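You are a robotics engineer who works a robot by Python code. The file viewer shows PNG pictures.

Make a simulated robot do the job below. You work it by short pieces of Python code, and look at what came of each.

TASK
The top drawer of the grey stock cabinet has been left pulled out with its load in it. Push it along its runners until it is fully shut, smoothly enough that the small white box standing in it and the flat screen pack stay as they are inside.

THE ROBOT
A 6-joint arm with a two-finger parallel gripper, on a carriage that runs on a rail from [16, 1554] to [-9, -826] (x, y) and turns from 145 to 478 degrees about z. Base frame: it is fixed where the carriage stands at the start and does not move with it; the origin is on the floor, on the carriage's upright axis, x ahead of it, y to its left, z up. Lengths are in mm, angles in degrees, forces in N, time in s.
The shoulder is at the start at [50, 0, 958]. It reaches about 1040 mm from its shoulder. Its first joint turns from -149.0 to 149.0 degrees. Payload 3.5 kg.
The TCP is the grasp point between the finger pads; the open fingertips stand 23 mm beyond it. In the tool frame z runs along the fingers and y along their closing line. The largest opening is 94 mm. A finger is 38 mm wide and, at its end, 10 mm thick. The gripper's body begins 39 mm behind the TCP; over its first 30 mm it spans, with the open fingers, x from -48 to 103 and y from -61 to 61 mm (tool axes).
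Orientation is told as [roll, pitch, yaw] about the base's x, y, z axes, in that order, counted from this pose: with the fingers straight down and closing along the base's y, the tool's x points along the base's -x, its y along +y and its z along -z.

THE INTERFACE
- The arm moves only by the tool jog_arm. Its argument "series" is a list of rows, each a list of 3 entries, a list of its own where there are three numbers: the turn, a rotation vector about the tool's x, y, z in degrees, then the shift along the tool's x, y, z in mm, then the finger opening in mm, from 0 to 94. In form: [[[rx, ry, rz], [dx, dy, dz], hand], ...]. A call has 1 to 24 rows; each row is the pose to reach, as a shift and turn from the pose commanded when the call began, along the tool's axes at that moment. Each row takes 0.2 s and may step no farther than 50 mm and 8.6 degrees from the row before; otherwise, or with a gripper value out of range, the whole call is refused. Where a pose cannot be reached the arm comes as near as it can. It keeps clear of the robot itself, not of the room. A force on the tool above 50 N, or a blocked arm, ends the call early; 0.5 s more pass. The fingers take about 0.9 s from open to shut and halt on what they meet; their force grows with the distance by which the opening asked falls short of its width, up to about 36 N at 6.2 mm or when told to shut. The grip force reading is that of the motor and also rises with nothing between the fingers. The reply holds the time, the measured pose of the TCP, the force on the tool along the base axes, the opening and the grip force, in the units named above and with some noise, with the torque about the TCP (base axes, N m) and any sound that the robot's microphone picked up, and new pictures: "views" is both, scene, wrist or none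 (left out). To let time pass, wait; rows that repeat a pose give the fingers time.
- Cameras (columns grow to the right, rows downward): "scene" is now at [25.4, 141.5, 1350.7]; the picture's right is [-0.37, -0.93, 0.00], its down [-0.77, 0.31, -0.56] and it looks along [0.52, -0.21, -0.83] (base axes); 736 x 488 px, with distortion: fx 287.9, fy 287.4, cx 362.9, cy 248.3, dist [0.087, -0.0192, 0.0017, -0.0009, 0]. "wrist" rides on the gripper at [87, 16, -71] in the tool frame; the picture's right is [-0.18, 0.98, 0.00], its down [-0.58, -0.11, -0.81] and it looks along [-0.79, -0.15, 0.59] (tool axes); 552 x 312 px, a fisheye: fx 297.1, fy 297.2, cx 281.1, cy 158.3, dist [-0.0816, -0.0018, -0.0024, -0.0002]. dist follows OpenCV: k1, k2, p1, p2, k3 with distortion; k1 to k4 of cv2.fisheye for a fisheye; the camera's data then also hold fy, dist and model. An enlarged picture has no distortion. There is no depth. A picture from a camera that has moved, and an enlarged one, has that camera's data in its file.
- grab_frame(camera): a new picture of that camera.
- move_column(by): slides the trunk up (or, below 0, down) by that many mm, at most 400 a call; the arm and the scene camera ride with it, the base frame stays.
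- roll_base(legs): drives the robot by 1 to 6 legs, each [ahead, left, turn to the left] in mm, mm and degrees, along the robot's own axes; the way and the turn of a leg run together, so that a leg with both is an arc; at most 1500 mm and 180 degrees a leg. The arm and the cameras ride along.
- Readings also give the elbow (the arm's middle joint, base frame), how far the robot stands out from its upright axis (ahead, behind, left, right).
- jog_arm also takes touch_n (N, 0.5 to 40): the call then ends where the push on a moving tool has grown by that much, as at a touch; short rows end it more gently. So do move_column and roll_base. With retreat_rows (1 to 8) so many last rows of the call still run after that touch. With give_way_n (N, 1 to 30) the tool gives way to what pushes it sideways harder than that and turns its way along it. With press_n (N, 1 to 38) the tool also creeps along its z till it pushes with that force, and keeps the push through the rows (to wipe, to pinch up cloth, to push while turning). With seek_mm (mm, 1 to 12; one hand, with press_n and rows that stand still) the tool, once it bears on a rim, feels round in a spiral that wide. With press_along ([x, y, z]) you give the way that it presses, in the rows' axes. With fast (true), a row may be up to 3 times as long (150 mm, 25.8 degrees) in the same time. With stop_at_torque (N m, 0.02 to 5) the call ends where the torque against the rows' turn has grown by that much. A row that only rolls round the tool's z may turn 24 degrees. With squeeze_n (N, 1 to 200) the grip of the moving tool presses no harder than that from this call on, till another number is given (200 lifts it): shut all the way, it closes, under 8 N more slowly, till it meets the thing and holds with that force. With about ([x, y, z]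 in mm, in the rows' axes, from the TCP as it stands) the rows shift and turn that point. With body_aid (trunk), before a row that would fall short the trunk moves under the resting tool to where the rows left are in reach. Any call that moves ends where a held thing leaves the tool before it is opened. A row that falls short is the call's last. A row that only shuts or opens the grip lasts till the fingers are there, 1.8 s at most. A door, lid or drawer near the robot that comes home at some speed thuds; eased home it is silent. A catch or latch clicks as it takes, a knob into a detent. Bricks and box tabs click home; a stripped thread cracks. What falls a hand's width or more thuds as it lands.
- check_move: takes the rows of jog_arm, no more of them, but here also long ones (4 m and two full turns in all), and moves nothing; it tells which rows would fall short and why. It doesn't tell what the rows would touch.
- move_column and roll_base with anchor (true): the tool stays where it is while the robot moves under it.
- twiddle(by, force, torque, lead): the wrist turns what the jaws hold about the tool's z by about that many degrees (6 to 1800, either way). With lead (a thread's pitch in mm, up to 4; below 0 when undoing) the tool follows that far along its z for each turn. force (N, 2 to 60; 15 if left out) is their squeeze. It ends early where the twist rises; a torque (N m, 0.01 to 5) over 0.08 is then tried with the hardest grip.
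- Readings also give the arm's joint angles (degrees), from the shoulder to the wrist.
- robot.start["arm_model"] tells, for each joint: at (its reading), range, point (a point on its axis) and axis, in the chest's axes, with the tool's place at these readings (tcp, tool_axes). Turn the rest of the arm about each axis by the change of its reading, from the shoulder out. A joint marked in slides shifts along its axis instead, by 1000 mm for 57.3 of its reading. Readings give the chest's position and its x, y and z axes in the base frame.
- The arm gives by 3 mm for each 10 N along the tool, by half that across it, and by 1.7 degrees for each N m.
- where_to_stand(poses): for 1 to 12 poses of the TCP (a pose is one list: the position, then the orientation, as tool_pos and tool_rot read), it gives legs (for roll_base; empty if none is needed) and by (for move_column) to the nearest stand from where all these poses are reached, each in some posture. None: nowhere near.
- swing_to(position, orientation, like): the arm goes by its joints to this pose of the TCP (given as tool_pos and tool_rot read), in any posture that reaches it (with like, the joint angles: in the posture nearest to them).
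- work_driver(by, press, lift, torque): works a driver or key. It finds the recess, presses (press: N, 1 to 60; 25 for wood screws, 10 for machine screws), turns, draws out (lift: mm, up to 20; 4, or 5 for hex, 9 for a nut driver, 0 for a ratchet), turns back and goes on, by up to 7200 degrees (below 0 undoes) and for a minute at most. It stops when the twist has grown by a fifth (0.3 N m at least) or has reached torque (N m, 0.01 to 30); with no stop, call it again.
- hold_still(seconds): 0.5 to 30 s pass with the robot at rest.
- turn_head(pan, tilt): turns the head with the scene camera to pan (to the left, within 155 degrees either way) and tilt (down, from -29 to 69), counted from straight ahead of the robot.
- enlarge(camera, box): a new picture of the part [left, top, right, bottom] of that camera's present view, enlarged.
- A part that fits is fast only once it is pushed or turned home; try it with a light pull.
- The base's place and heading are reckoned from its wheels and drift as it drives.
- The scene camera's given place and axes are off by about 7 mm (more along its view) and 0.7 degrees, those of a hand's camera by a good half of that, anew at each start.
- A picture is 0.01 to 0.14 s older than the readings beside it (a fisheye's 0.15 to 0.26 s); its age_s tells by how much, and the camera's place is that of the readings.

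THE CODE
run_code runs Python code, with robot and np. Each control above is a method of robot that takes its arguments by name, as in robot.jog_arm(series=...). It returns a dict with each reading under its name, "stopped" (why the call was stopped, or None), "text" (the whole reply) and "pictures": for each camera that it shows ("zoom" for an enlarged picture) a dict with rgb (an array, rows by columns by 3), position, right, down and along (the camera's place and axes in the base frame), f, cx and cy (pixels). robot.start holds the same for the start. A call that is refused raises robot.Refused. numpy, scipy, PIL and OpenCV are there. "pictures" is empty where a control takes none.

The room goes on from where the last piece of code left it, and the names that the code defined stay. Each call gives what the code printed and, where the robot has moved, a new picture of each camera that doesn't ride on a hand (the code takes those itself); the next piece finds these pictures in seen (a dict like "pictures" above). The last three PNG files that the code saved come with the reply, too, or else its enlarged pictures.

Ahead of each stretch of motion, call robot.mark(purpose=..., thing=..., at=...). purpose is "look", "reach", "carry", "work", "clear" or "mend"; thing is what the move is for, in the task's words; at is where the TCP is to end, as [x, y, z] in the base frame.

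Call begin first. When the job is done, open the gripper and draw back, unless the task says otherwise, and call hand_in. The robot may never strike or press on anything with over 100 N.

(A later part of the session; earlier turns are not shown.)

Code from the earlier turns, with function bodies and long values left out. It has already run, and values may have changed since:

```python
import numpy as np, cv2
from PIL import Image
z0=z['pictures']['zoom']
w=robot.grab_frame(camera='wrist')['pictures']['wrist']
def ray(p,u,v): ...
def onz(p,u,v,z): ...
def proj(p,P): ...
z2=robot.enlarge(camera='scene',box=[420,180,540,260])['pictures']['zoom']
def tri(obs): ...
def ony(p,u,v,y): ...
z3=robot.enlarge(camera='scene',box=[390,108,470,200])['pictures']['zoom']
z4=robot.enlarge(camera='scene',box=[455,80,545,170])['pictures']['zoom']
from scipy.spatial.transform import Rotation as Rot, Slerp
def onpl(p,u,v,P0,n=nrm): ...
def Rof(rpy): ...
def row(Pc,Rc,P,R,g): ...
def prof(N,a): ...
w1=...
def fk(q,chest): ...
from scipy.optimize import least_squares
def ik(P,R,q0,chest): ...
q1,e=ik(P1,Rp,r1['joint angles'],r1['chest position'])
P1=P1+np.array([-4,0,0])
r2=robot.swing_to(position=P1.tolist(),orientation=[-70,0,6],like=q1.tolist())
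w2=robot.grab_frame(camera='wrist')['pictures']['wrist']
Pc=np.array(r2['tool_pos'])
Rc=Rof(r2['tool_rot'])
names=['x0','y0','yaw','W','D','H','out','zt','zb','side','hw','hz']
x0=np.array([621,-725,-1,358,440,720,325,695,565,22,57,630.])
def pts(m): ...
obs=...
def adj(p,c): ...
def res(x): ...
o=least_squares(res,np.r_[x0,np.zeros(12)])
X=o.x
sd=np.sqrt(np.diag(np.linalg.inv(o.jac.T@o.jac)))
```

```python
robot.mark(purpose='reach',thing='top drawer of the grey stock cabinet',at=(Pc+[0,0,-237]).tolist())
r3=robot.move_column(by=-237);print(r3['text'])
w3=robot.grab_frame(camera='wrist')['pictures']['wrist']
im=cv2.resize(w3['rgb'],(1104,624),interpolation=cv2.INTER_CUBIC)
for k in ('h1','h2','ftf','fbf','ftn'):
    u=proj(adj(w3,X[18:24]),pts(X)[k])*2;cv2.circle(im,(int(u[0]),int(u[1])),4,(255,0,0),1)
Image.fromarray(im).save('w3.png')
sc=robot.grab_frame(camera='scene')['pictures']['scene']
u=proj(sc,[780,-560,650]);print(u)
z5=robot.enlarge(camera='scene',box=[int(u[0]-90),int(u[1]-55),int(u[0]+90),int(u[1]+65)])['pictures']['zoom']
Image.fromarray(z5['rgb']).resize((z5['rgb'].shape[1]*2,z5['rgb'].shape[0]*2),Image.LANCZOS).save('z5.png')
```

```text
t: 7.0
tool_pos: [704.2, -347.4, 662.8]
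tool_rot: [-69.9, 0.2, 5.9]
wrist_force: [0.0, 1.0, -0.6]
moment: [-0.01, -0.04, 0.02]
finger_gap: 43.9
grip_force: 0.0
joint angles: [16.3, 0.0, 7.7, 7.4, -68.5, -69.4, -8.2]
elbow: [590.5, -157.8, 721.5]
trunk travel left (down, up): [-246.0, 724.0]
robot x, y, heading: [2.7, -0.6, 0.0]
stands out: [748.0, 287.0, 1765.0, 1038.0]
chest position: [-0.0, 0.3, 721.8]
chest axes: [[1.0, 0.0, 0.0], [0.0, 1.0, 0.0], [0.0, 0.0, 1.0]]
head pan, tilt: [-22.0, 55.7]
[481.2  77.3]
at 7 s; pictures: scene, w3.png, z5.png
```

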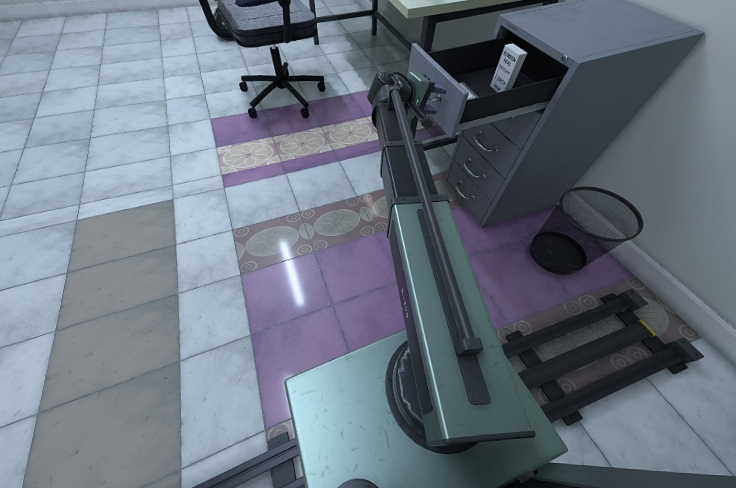

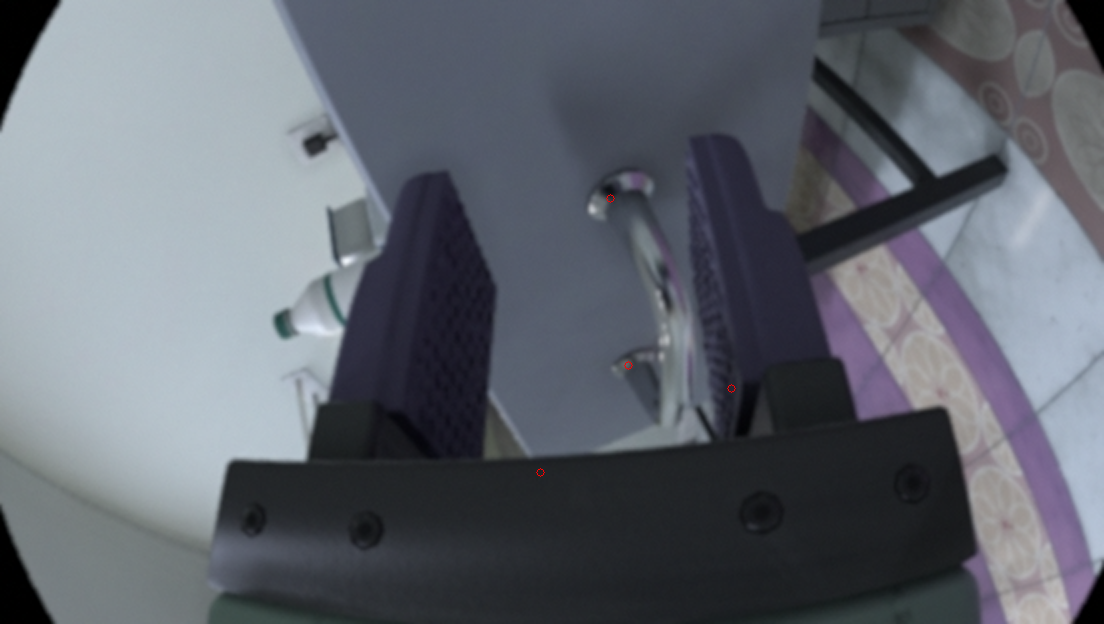

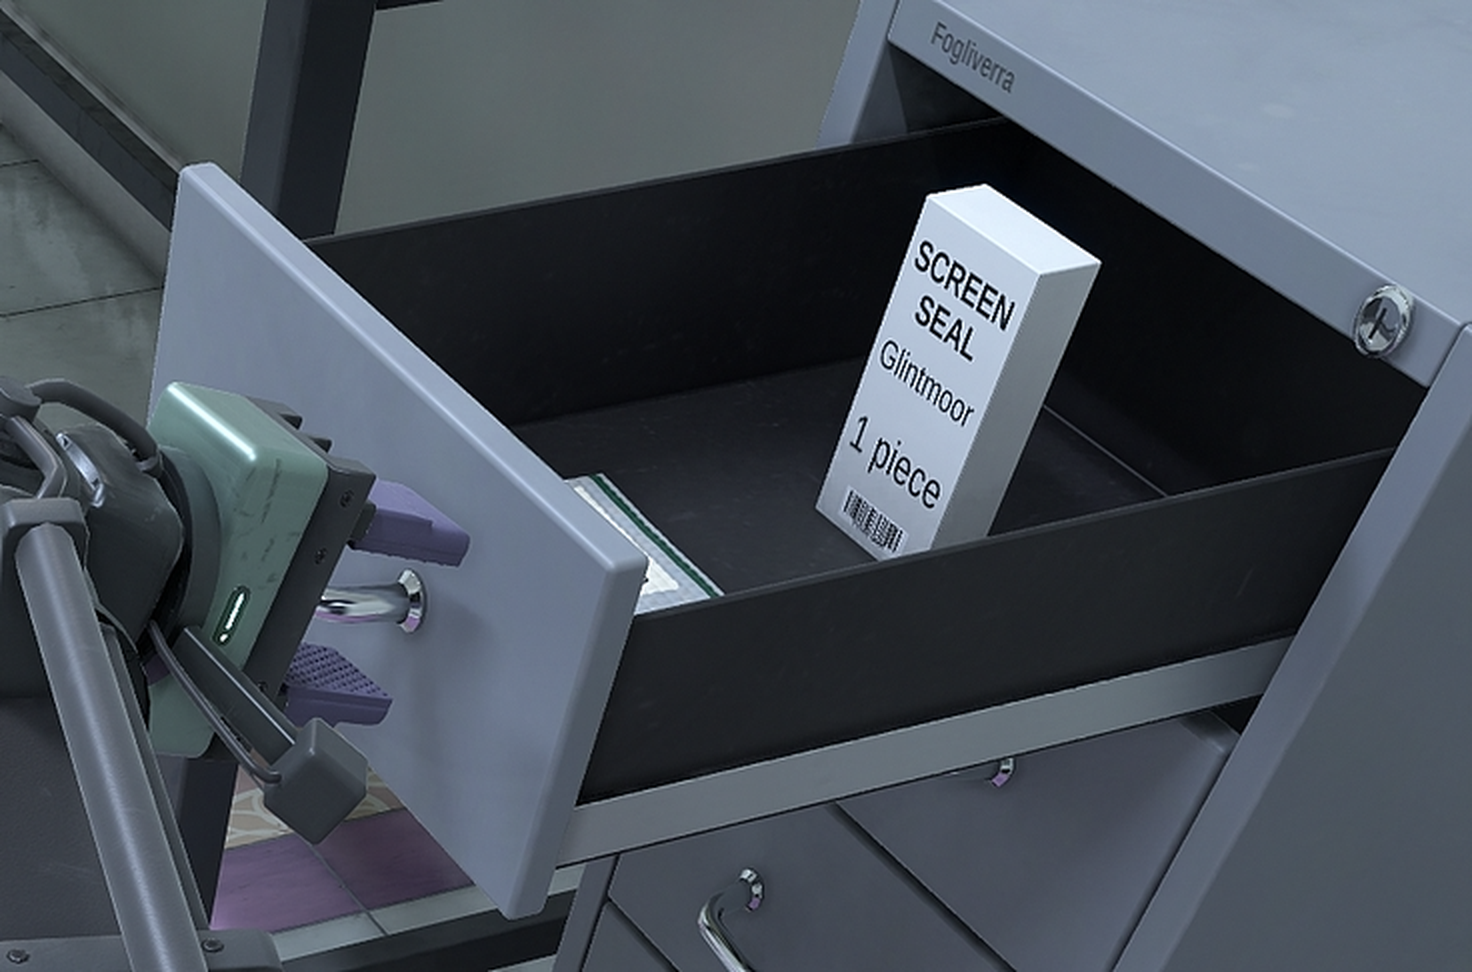

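```python
a4=adj(z4,X[12:18]);a5=adj(z5,X[12:18])
bt=[tri([(a4,u/2,v/2),(a5,u2/2,v2/2)])[0] for u,v,u2,v2 in [(616,516,1037,275),(683,497,1101,262),(503,406,927,196)]]
rb=[tri([(a4,u/2,v/2),(a5,u2/2,v2/2)])[0] for u,v,u2,v2 in [(1016,672,1427,386),(476,187,887,40)]]
print('box top',bt,'rail bottom',rb)
Pc=np.array(r3['tool_pos']);Rc=Rof(r3['tool_rot'])
a=np.radians(-0.5);nrm=np.array([-np.sin(a),np.cos(a),0])
ds=[2,6,11,16,21,26,31,36]+list(range(46,107,10))
rows=[row(Pc,Rc,Pc-nrm*d+np.array([-4,0,0])*min(1,d/16),Rc,0) for d in ds]
c=robot.check_move(series=rows)['text'];print(c)
if c.startswith('every') and max(b[2] for b in bt)<min(b[2] for b in rb):
    robot.mark(purpose='work',thing='top drawer of the grey stock cabinet',at=(Pc-nrm*ds[-1]+[-4,0,0]).tolist())
    r4=robot.jog_arm(series=rows,touch_n=25,views='wrist');print(r4['text'])
    w4=robot.grab_frame(camera='wrist')['pictures']['wrist']
    Image.fromarray(w4['rgb']).resize((1104,624),Image.LANCZOS).save('w4.png')
    z6=robot.enlarge(camera='scene',box=[401,22,581,142])['pictures']['zoom']
    Image.fromarray(z6['rgb']).resize((z6['rgb'].shape[1]*2,z6['rgb'].shape[0]*2),Image.LANCZOS).save('z6.png')
```

```text
box top [array([ 760.7, -664.6,  691.8]), array([ 760.6, -692.9,  692.2]), array([ 828.9, -665.3,  692.3])] rail bottom [array([ 637.3, -732.5,  695.6]), array([ 950. , -734.5,  695. ])]
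every row is in reach
t: 11.8
tool_pos: [700.3, -451.2, 663.3]
tool_rot: [-69.8, 0.3, 5.7]
wrist_force: [-1.7, 3.2, -0.2]
moment: [0.04, 0.02, -0.08]
finger_gap: 0.0
grip_force: 28.3
joint angles: [24.6, 0.0, 8.7, 8.4, -67.0, -61.8, -11.6]
elbow: [591.5, -246.7, 720.2]
joints allow a turn about the tool's z of: [180.0, -160.0]
trunk travel left (down, up): [-246.0, 724.0]
robot x, y, heading: [2.7, -0.6, 0.0]
stands out: [744.0, 287.0, 1765.0, 1038.0]
chest position: [-0.0, 0.4, 721.8]
chest axes: [[1.0, 0.0, 0.0001], [0.0, 1.0, -0.0002], [-0.0001, 0.0002, 1.0]]
head pan, tilt: [-22.0, 55.7]
at 12 s; pictures: scene, w4.png, z6.png
```

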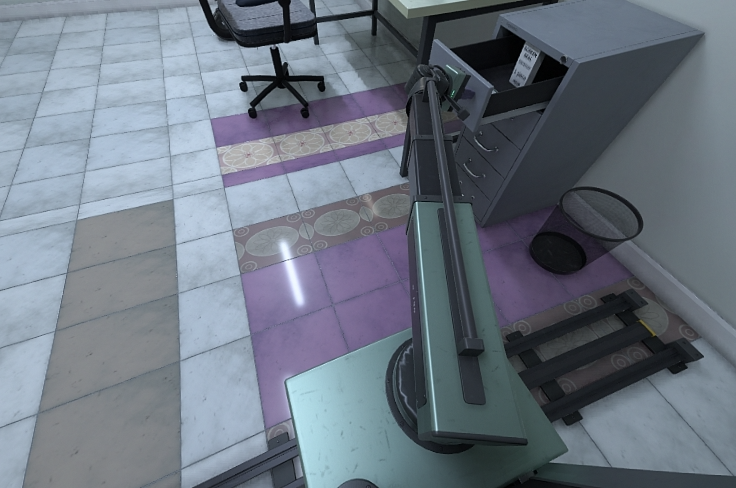

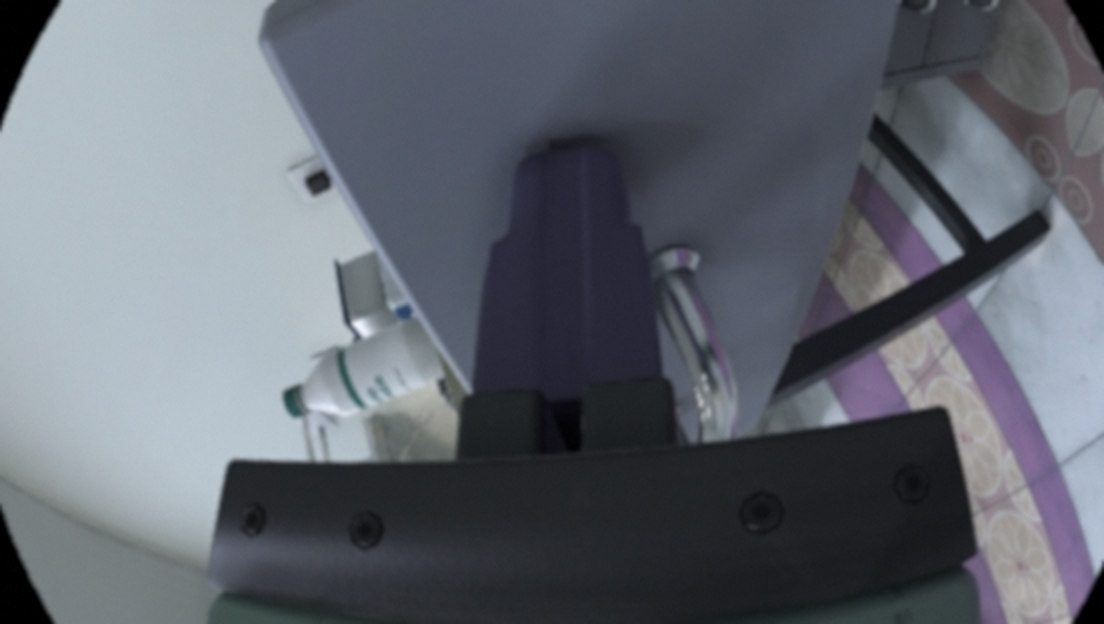

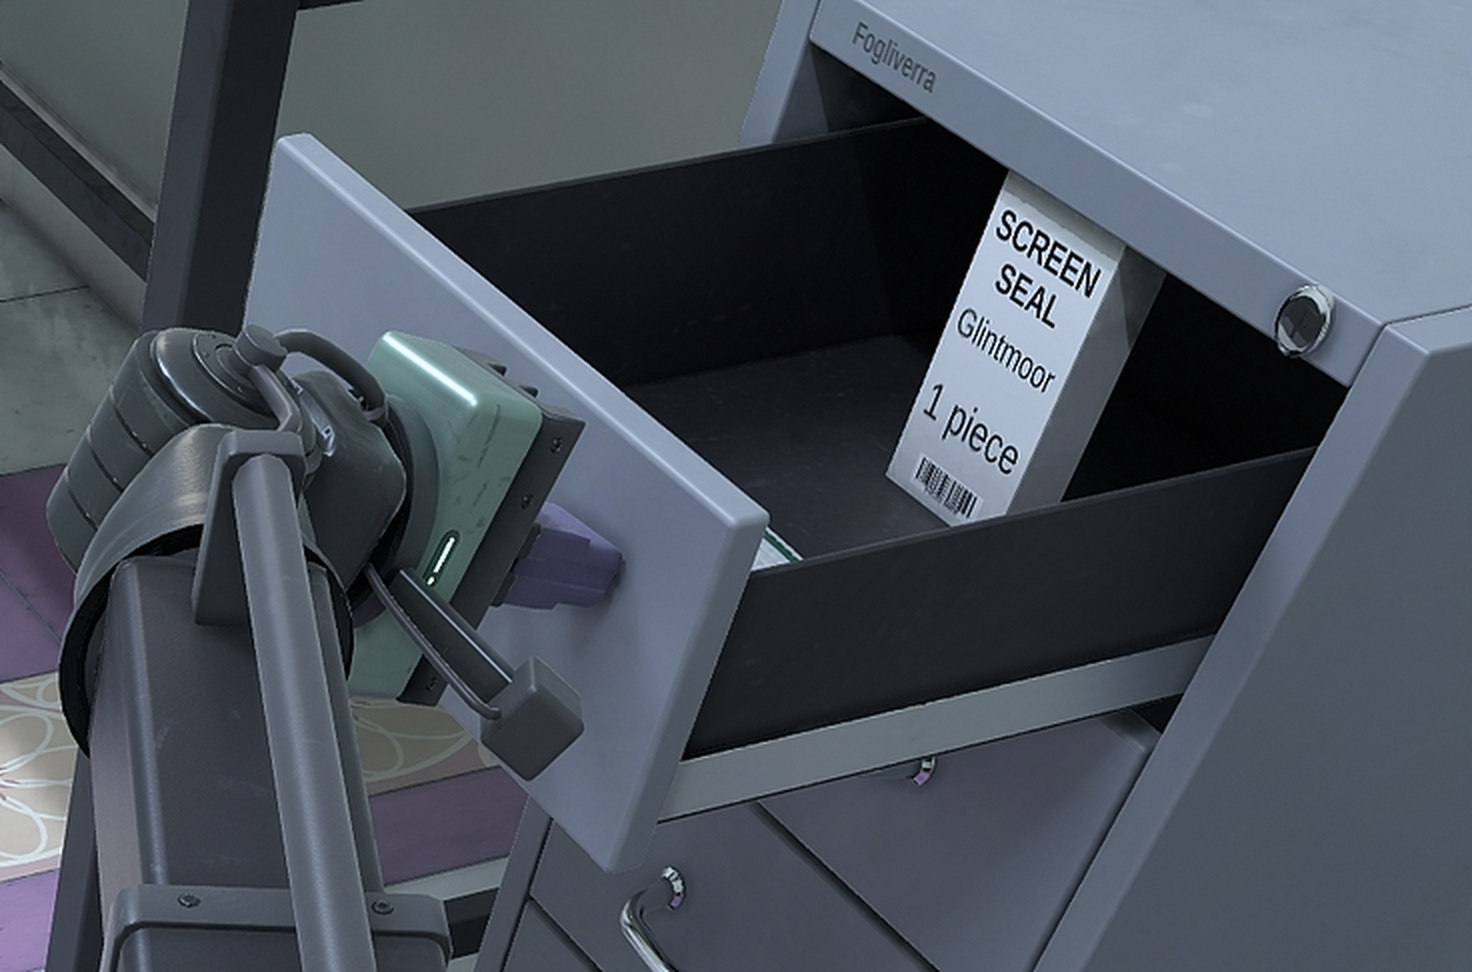

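```python
a6=adj(z6,X[12:18])
f5=onz(a5,608/2,567/2,694.3);f6=onz(a6,731/2,524/2,694.3);c6=onz(a6,1349/2,386/2,696.8)
ff=onz(a6,278/2,140/2,694.3);cf=onz(a6,809/2,40/2,696.8)
left=(f6-c6)@nrm;print(f5,f6,c6,left,(ff-cf)@nrm)
Pc=np.array(r4['tool_pos']);Rc=Rof([-69.9,0.15,5.9])
ds=[3]+list(np.linspace(3,left-22,9)[1:])+list(left+np.array([-18,-15,-12.5,-10,-8,-6,-4,-2,0,2,4,6,8,10,12]))
print(len(ds),np.array(ds))
rows=[row(Pc,Rc,Pc-nrm*d,Rc,0) for d in ds]
c=robot.check_move(series=rows)['text'];print(c)
if c.startswith('every') and 240<left<265:
    robot.mark(purpose='work',thing='top drawer of the grey stock cabinet',at=(Pc-nrm*left).tolist())
    r5=robot.jog_arm(series=rows,touch_n=12,views='wrist');print(r5['text'])
    w5=robot.grab_frame(camera='wrist')['pictures']['wrist']
    Image.fromarray(w5['rgb']).resize((1104,624),Image.LANCZOS).save('w5.png')
    z7=robot.enlarge(camera='scene',box=[465,5,605,125])['pictures']['zoom']
    Image.fromarray(z7['rgb']).resize((z7['rgb'].shape[1]*2,z7['rgb'].shape[0]*2),Image.LANCZOS).save('z7.png')
```

```text
[ 640.6 -399.3  694.3] [ 639.  -475.4  694.3] [ 635.1 -729.9  696.8] 254.44860113543598 251.6287499065451
24 [  3.   31.7  60.4  89.  117.7 146.4 175.1 203.8 232.4 236.4 239.4 241.9
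 244.4 246.4 248.4 250.4 252.4 254.4 256.4 258.4 260.4 262.4 264.4 266.4]
every row is in reach
t: 23.9
tool_pos: [696.8, -703.4, 664.1]
tool_rot: [-69.8, 0.2, 5.7]
wrist_force: [-1.4, 2.8, -0.9]
moment: [0.03, -0.02, -0.12]
finger_gap: 0.0
grip_force: 28.1
joint angles: [40.7, 0.0, 12.6, 12.3, -62.0, -47.2, -20.1]
elbow: [604.6, -478.0, 721.0]
joints allow a turn about the tool's z of: [190.0, -150.0]
trunk travel left (down, up): [-247.0, 723.0]
robot x, y, heading: [2.7, -0.7, 0.0]
stands out: [741.0, 287.0, 1765.0, 1037.0]
chest position: [-0.0, 0.3, 721.8]
chest axes: [[1.0, -0.0003, 0.0], [0.0003, 1.0, -0.0001], [0.0, 0.0001, 1.0]]
head pan, tilt: [-22.0, 55.7]
heard: click
stopped in row 20: the force on the tool changed by as much as was asked; the commanded pose now lies on the row's line, as far along as the tool got
at 24 s; pictures: scene, w5.png, z7.png
```

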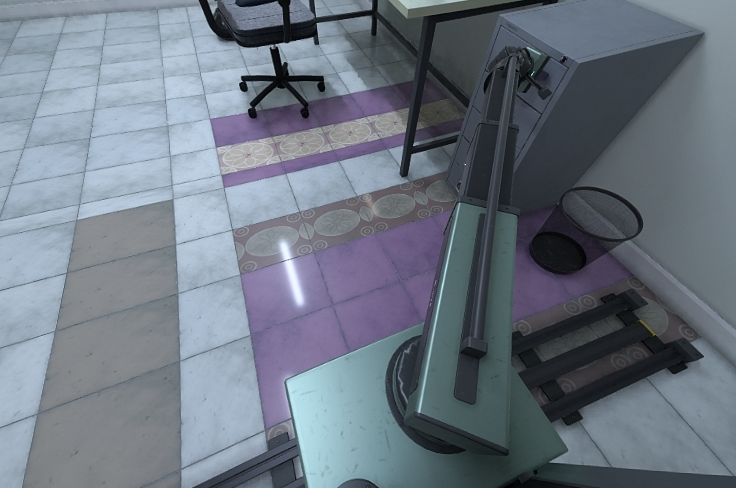

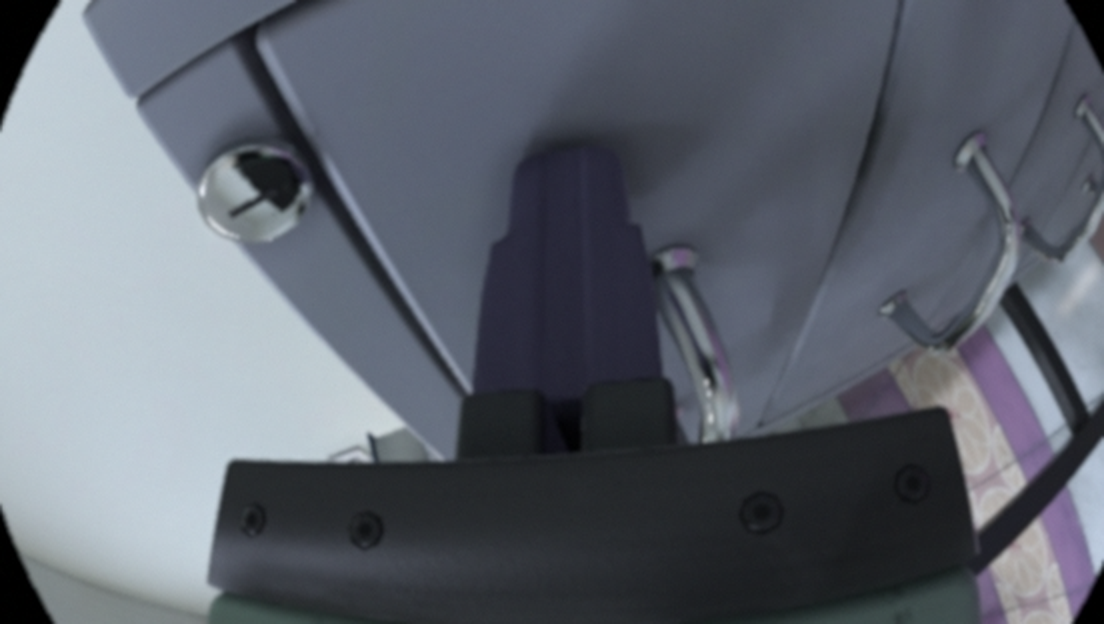

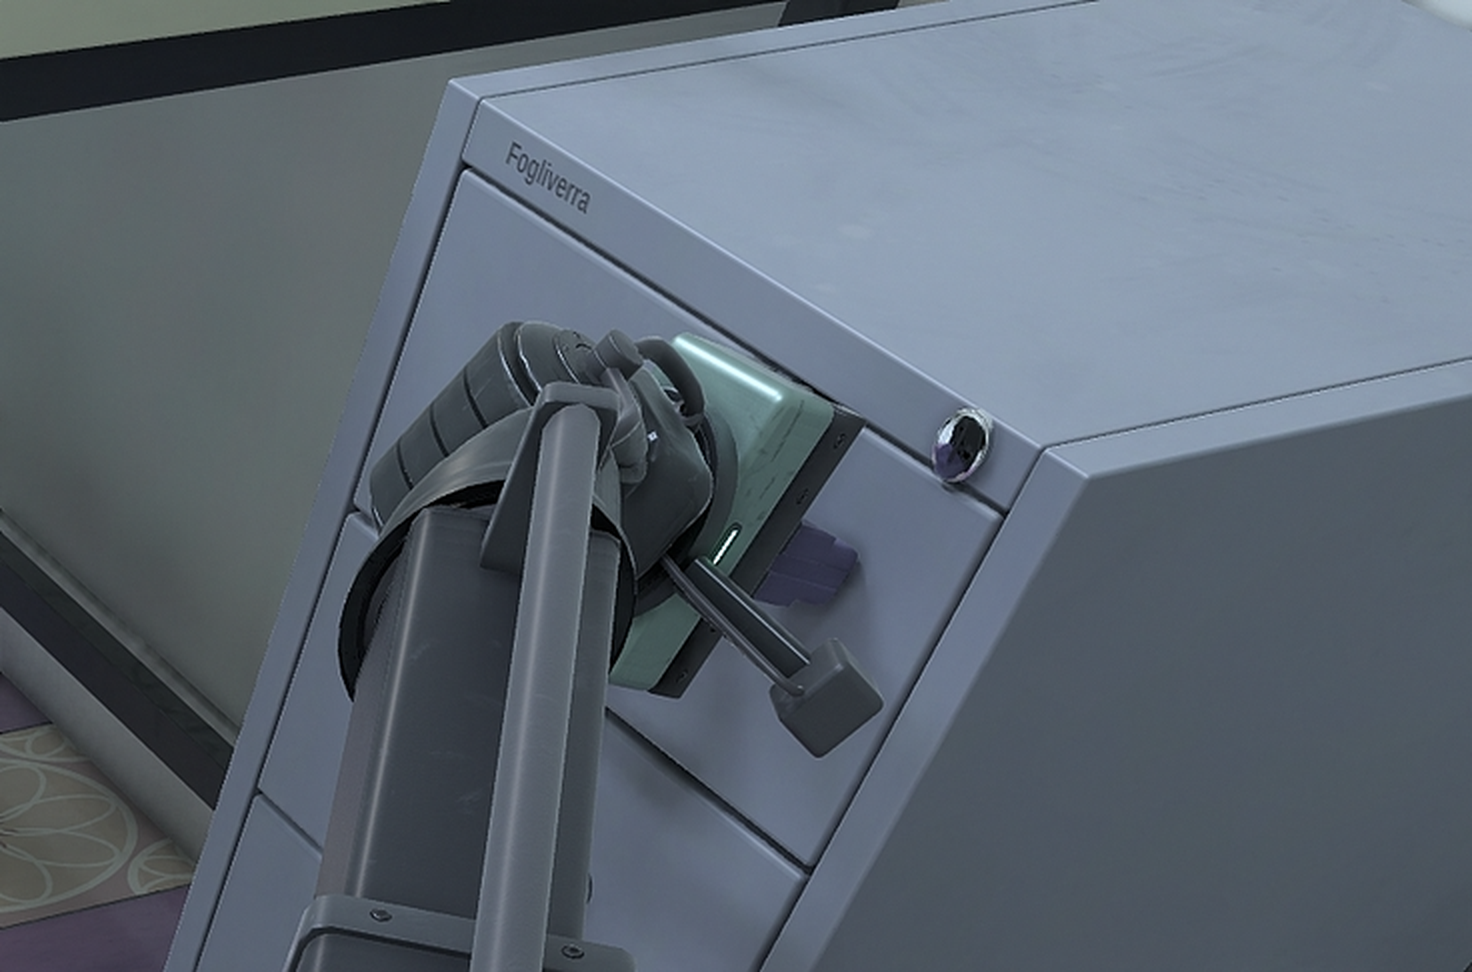

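```python
Pc=np.array(r5['tool_pos']);Rc=Rof([-69.9,0.15,5.9])
ds=160*prof(10,4)
rows=[row(Pc,Rc,Pc+nrm*d,Rc,float(np.clip((d-25)/110,0,1)*94)) for d in ds]
c=robot.check_move(series=rows)['text'];print(c)
robot.mark(purpose='clear',thing='top drawer of the grey stock cabinet',at=(Pc+nrm*160).tolist())
r6=robot.jog_arm(series=rows,views='wrist');print(r6['text'])
w6=robot.grab_frame(camera='wrist')['pictures']['wrist']
Image.fromarray(w6['rgb']).resize((1104,624),Image.LANCZOS).save('w6.png')
z8=robot.enlarge(camera='scene',box=[465,5,605,125])['pictures']['zoom']
Image.fromarray(z8['rgb']).resize((z8['rgb'].shape[1]*2,z8['rgb'].shape[0]*2),Image.LANCZOS).save('z8.png')
```

```text
every row is in reach
t: 26.3
tool_pos: [697.5, -545.0, 663.8]
tool_rot: [-70.0, 0.1, 6.0]
wrist_force: [0.0, -0.1, -0.1]
moment: [0.01, 0.01, 0.0]
finger_gap: 93.9
grip_force: 0.0
joint angles: [31.3, 0.0, 9.8, 9.6, -65.5, -55.3, -14.7]
elbow: [594.5, -332.8, 718.5]
joints allow a turn about the tool's z of: [180.0, -150.0]
trunk travel left (down, up): [-247.0, 723.0]
robot x, y, heading: [2.7, -0.6, 0.0]
stands out: [742.0, 287.0, 1765.0, 1038.0]
chest position: [-0.0, 0.3, 721.8]
chest axes: [[1.0, 0.0, 0.0], [0.0, 1.0, 0.0], [0.0, 0.0, 1.0]]
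head pan, tilt: [-22.0, 55.7]
at 26 s; pictures: scene, w6.png, z8.png
```

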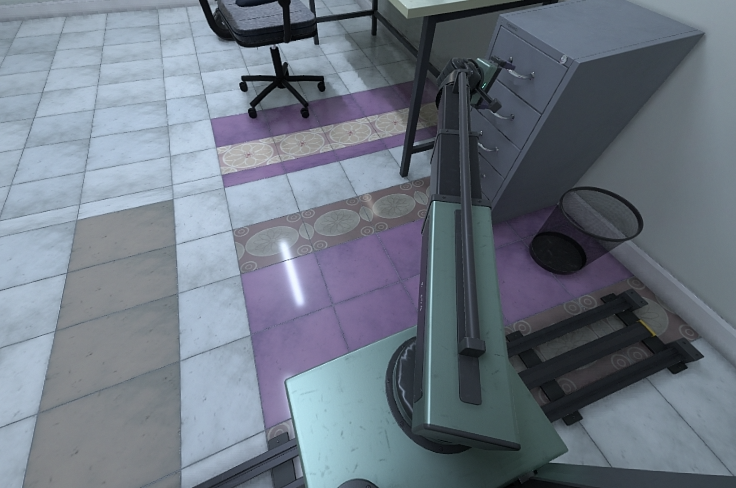

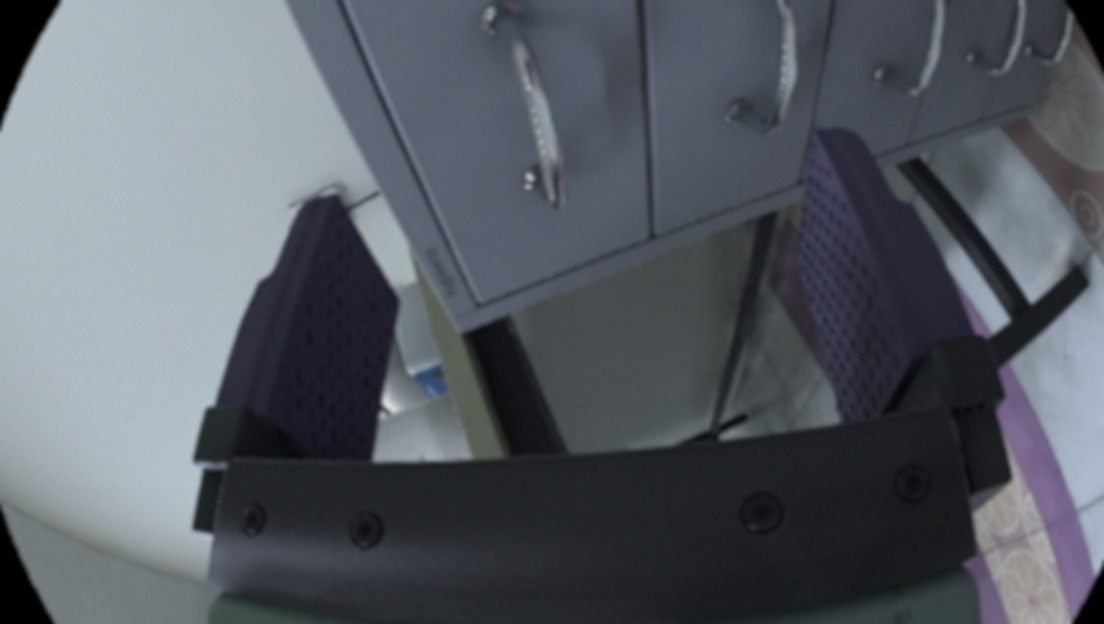

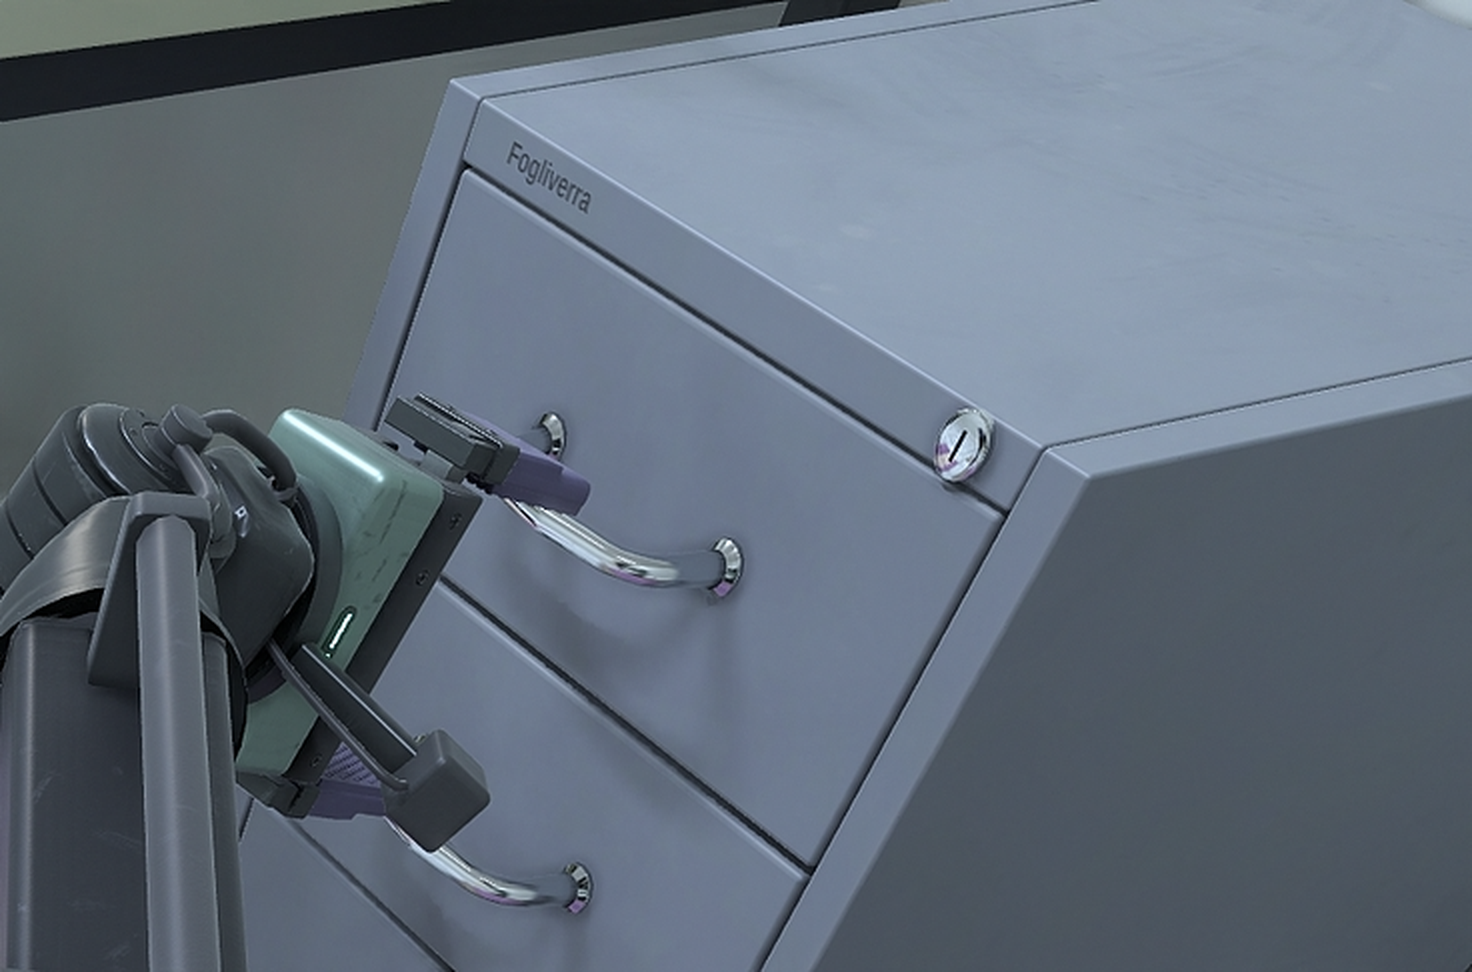

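Request:
hand_in()

```text
Handed in.
```

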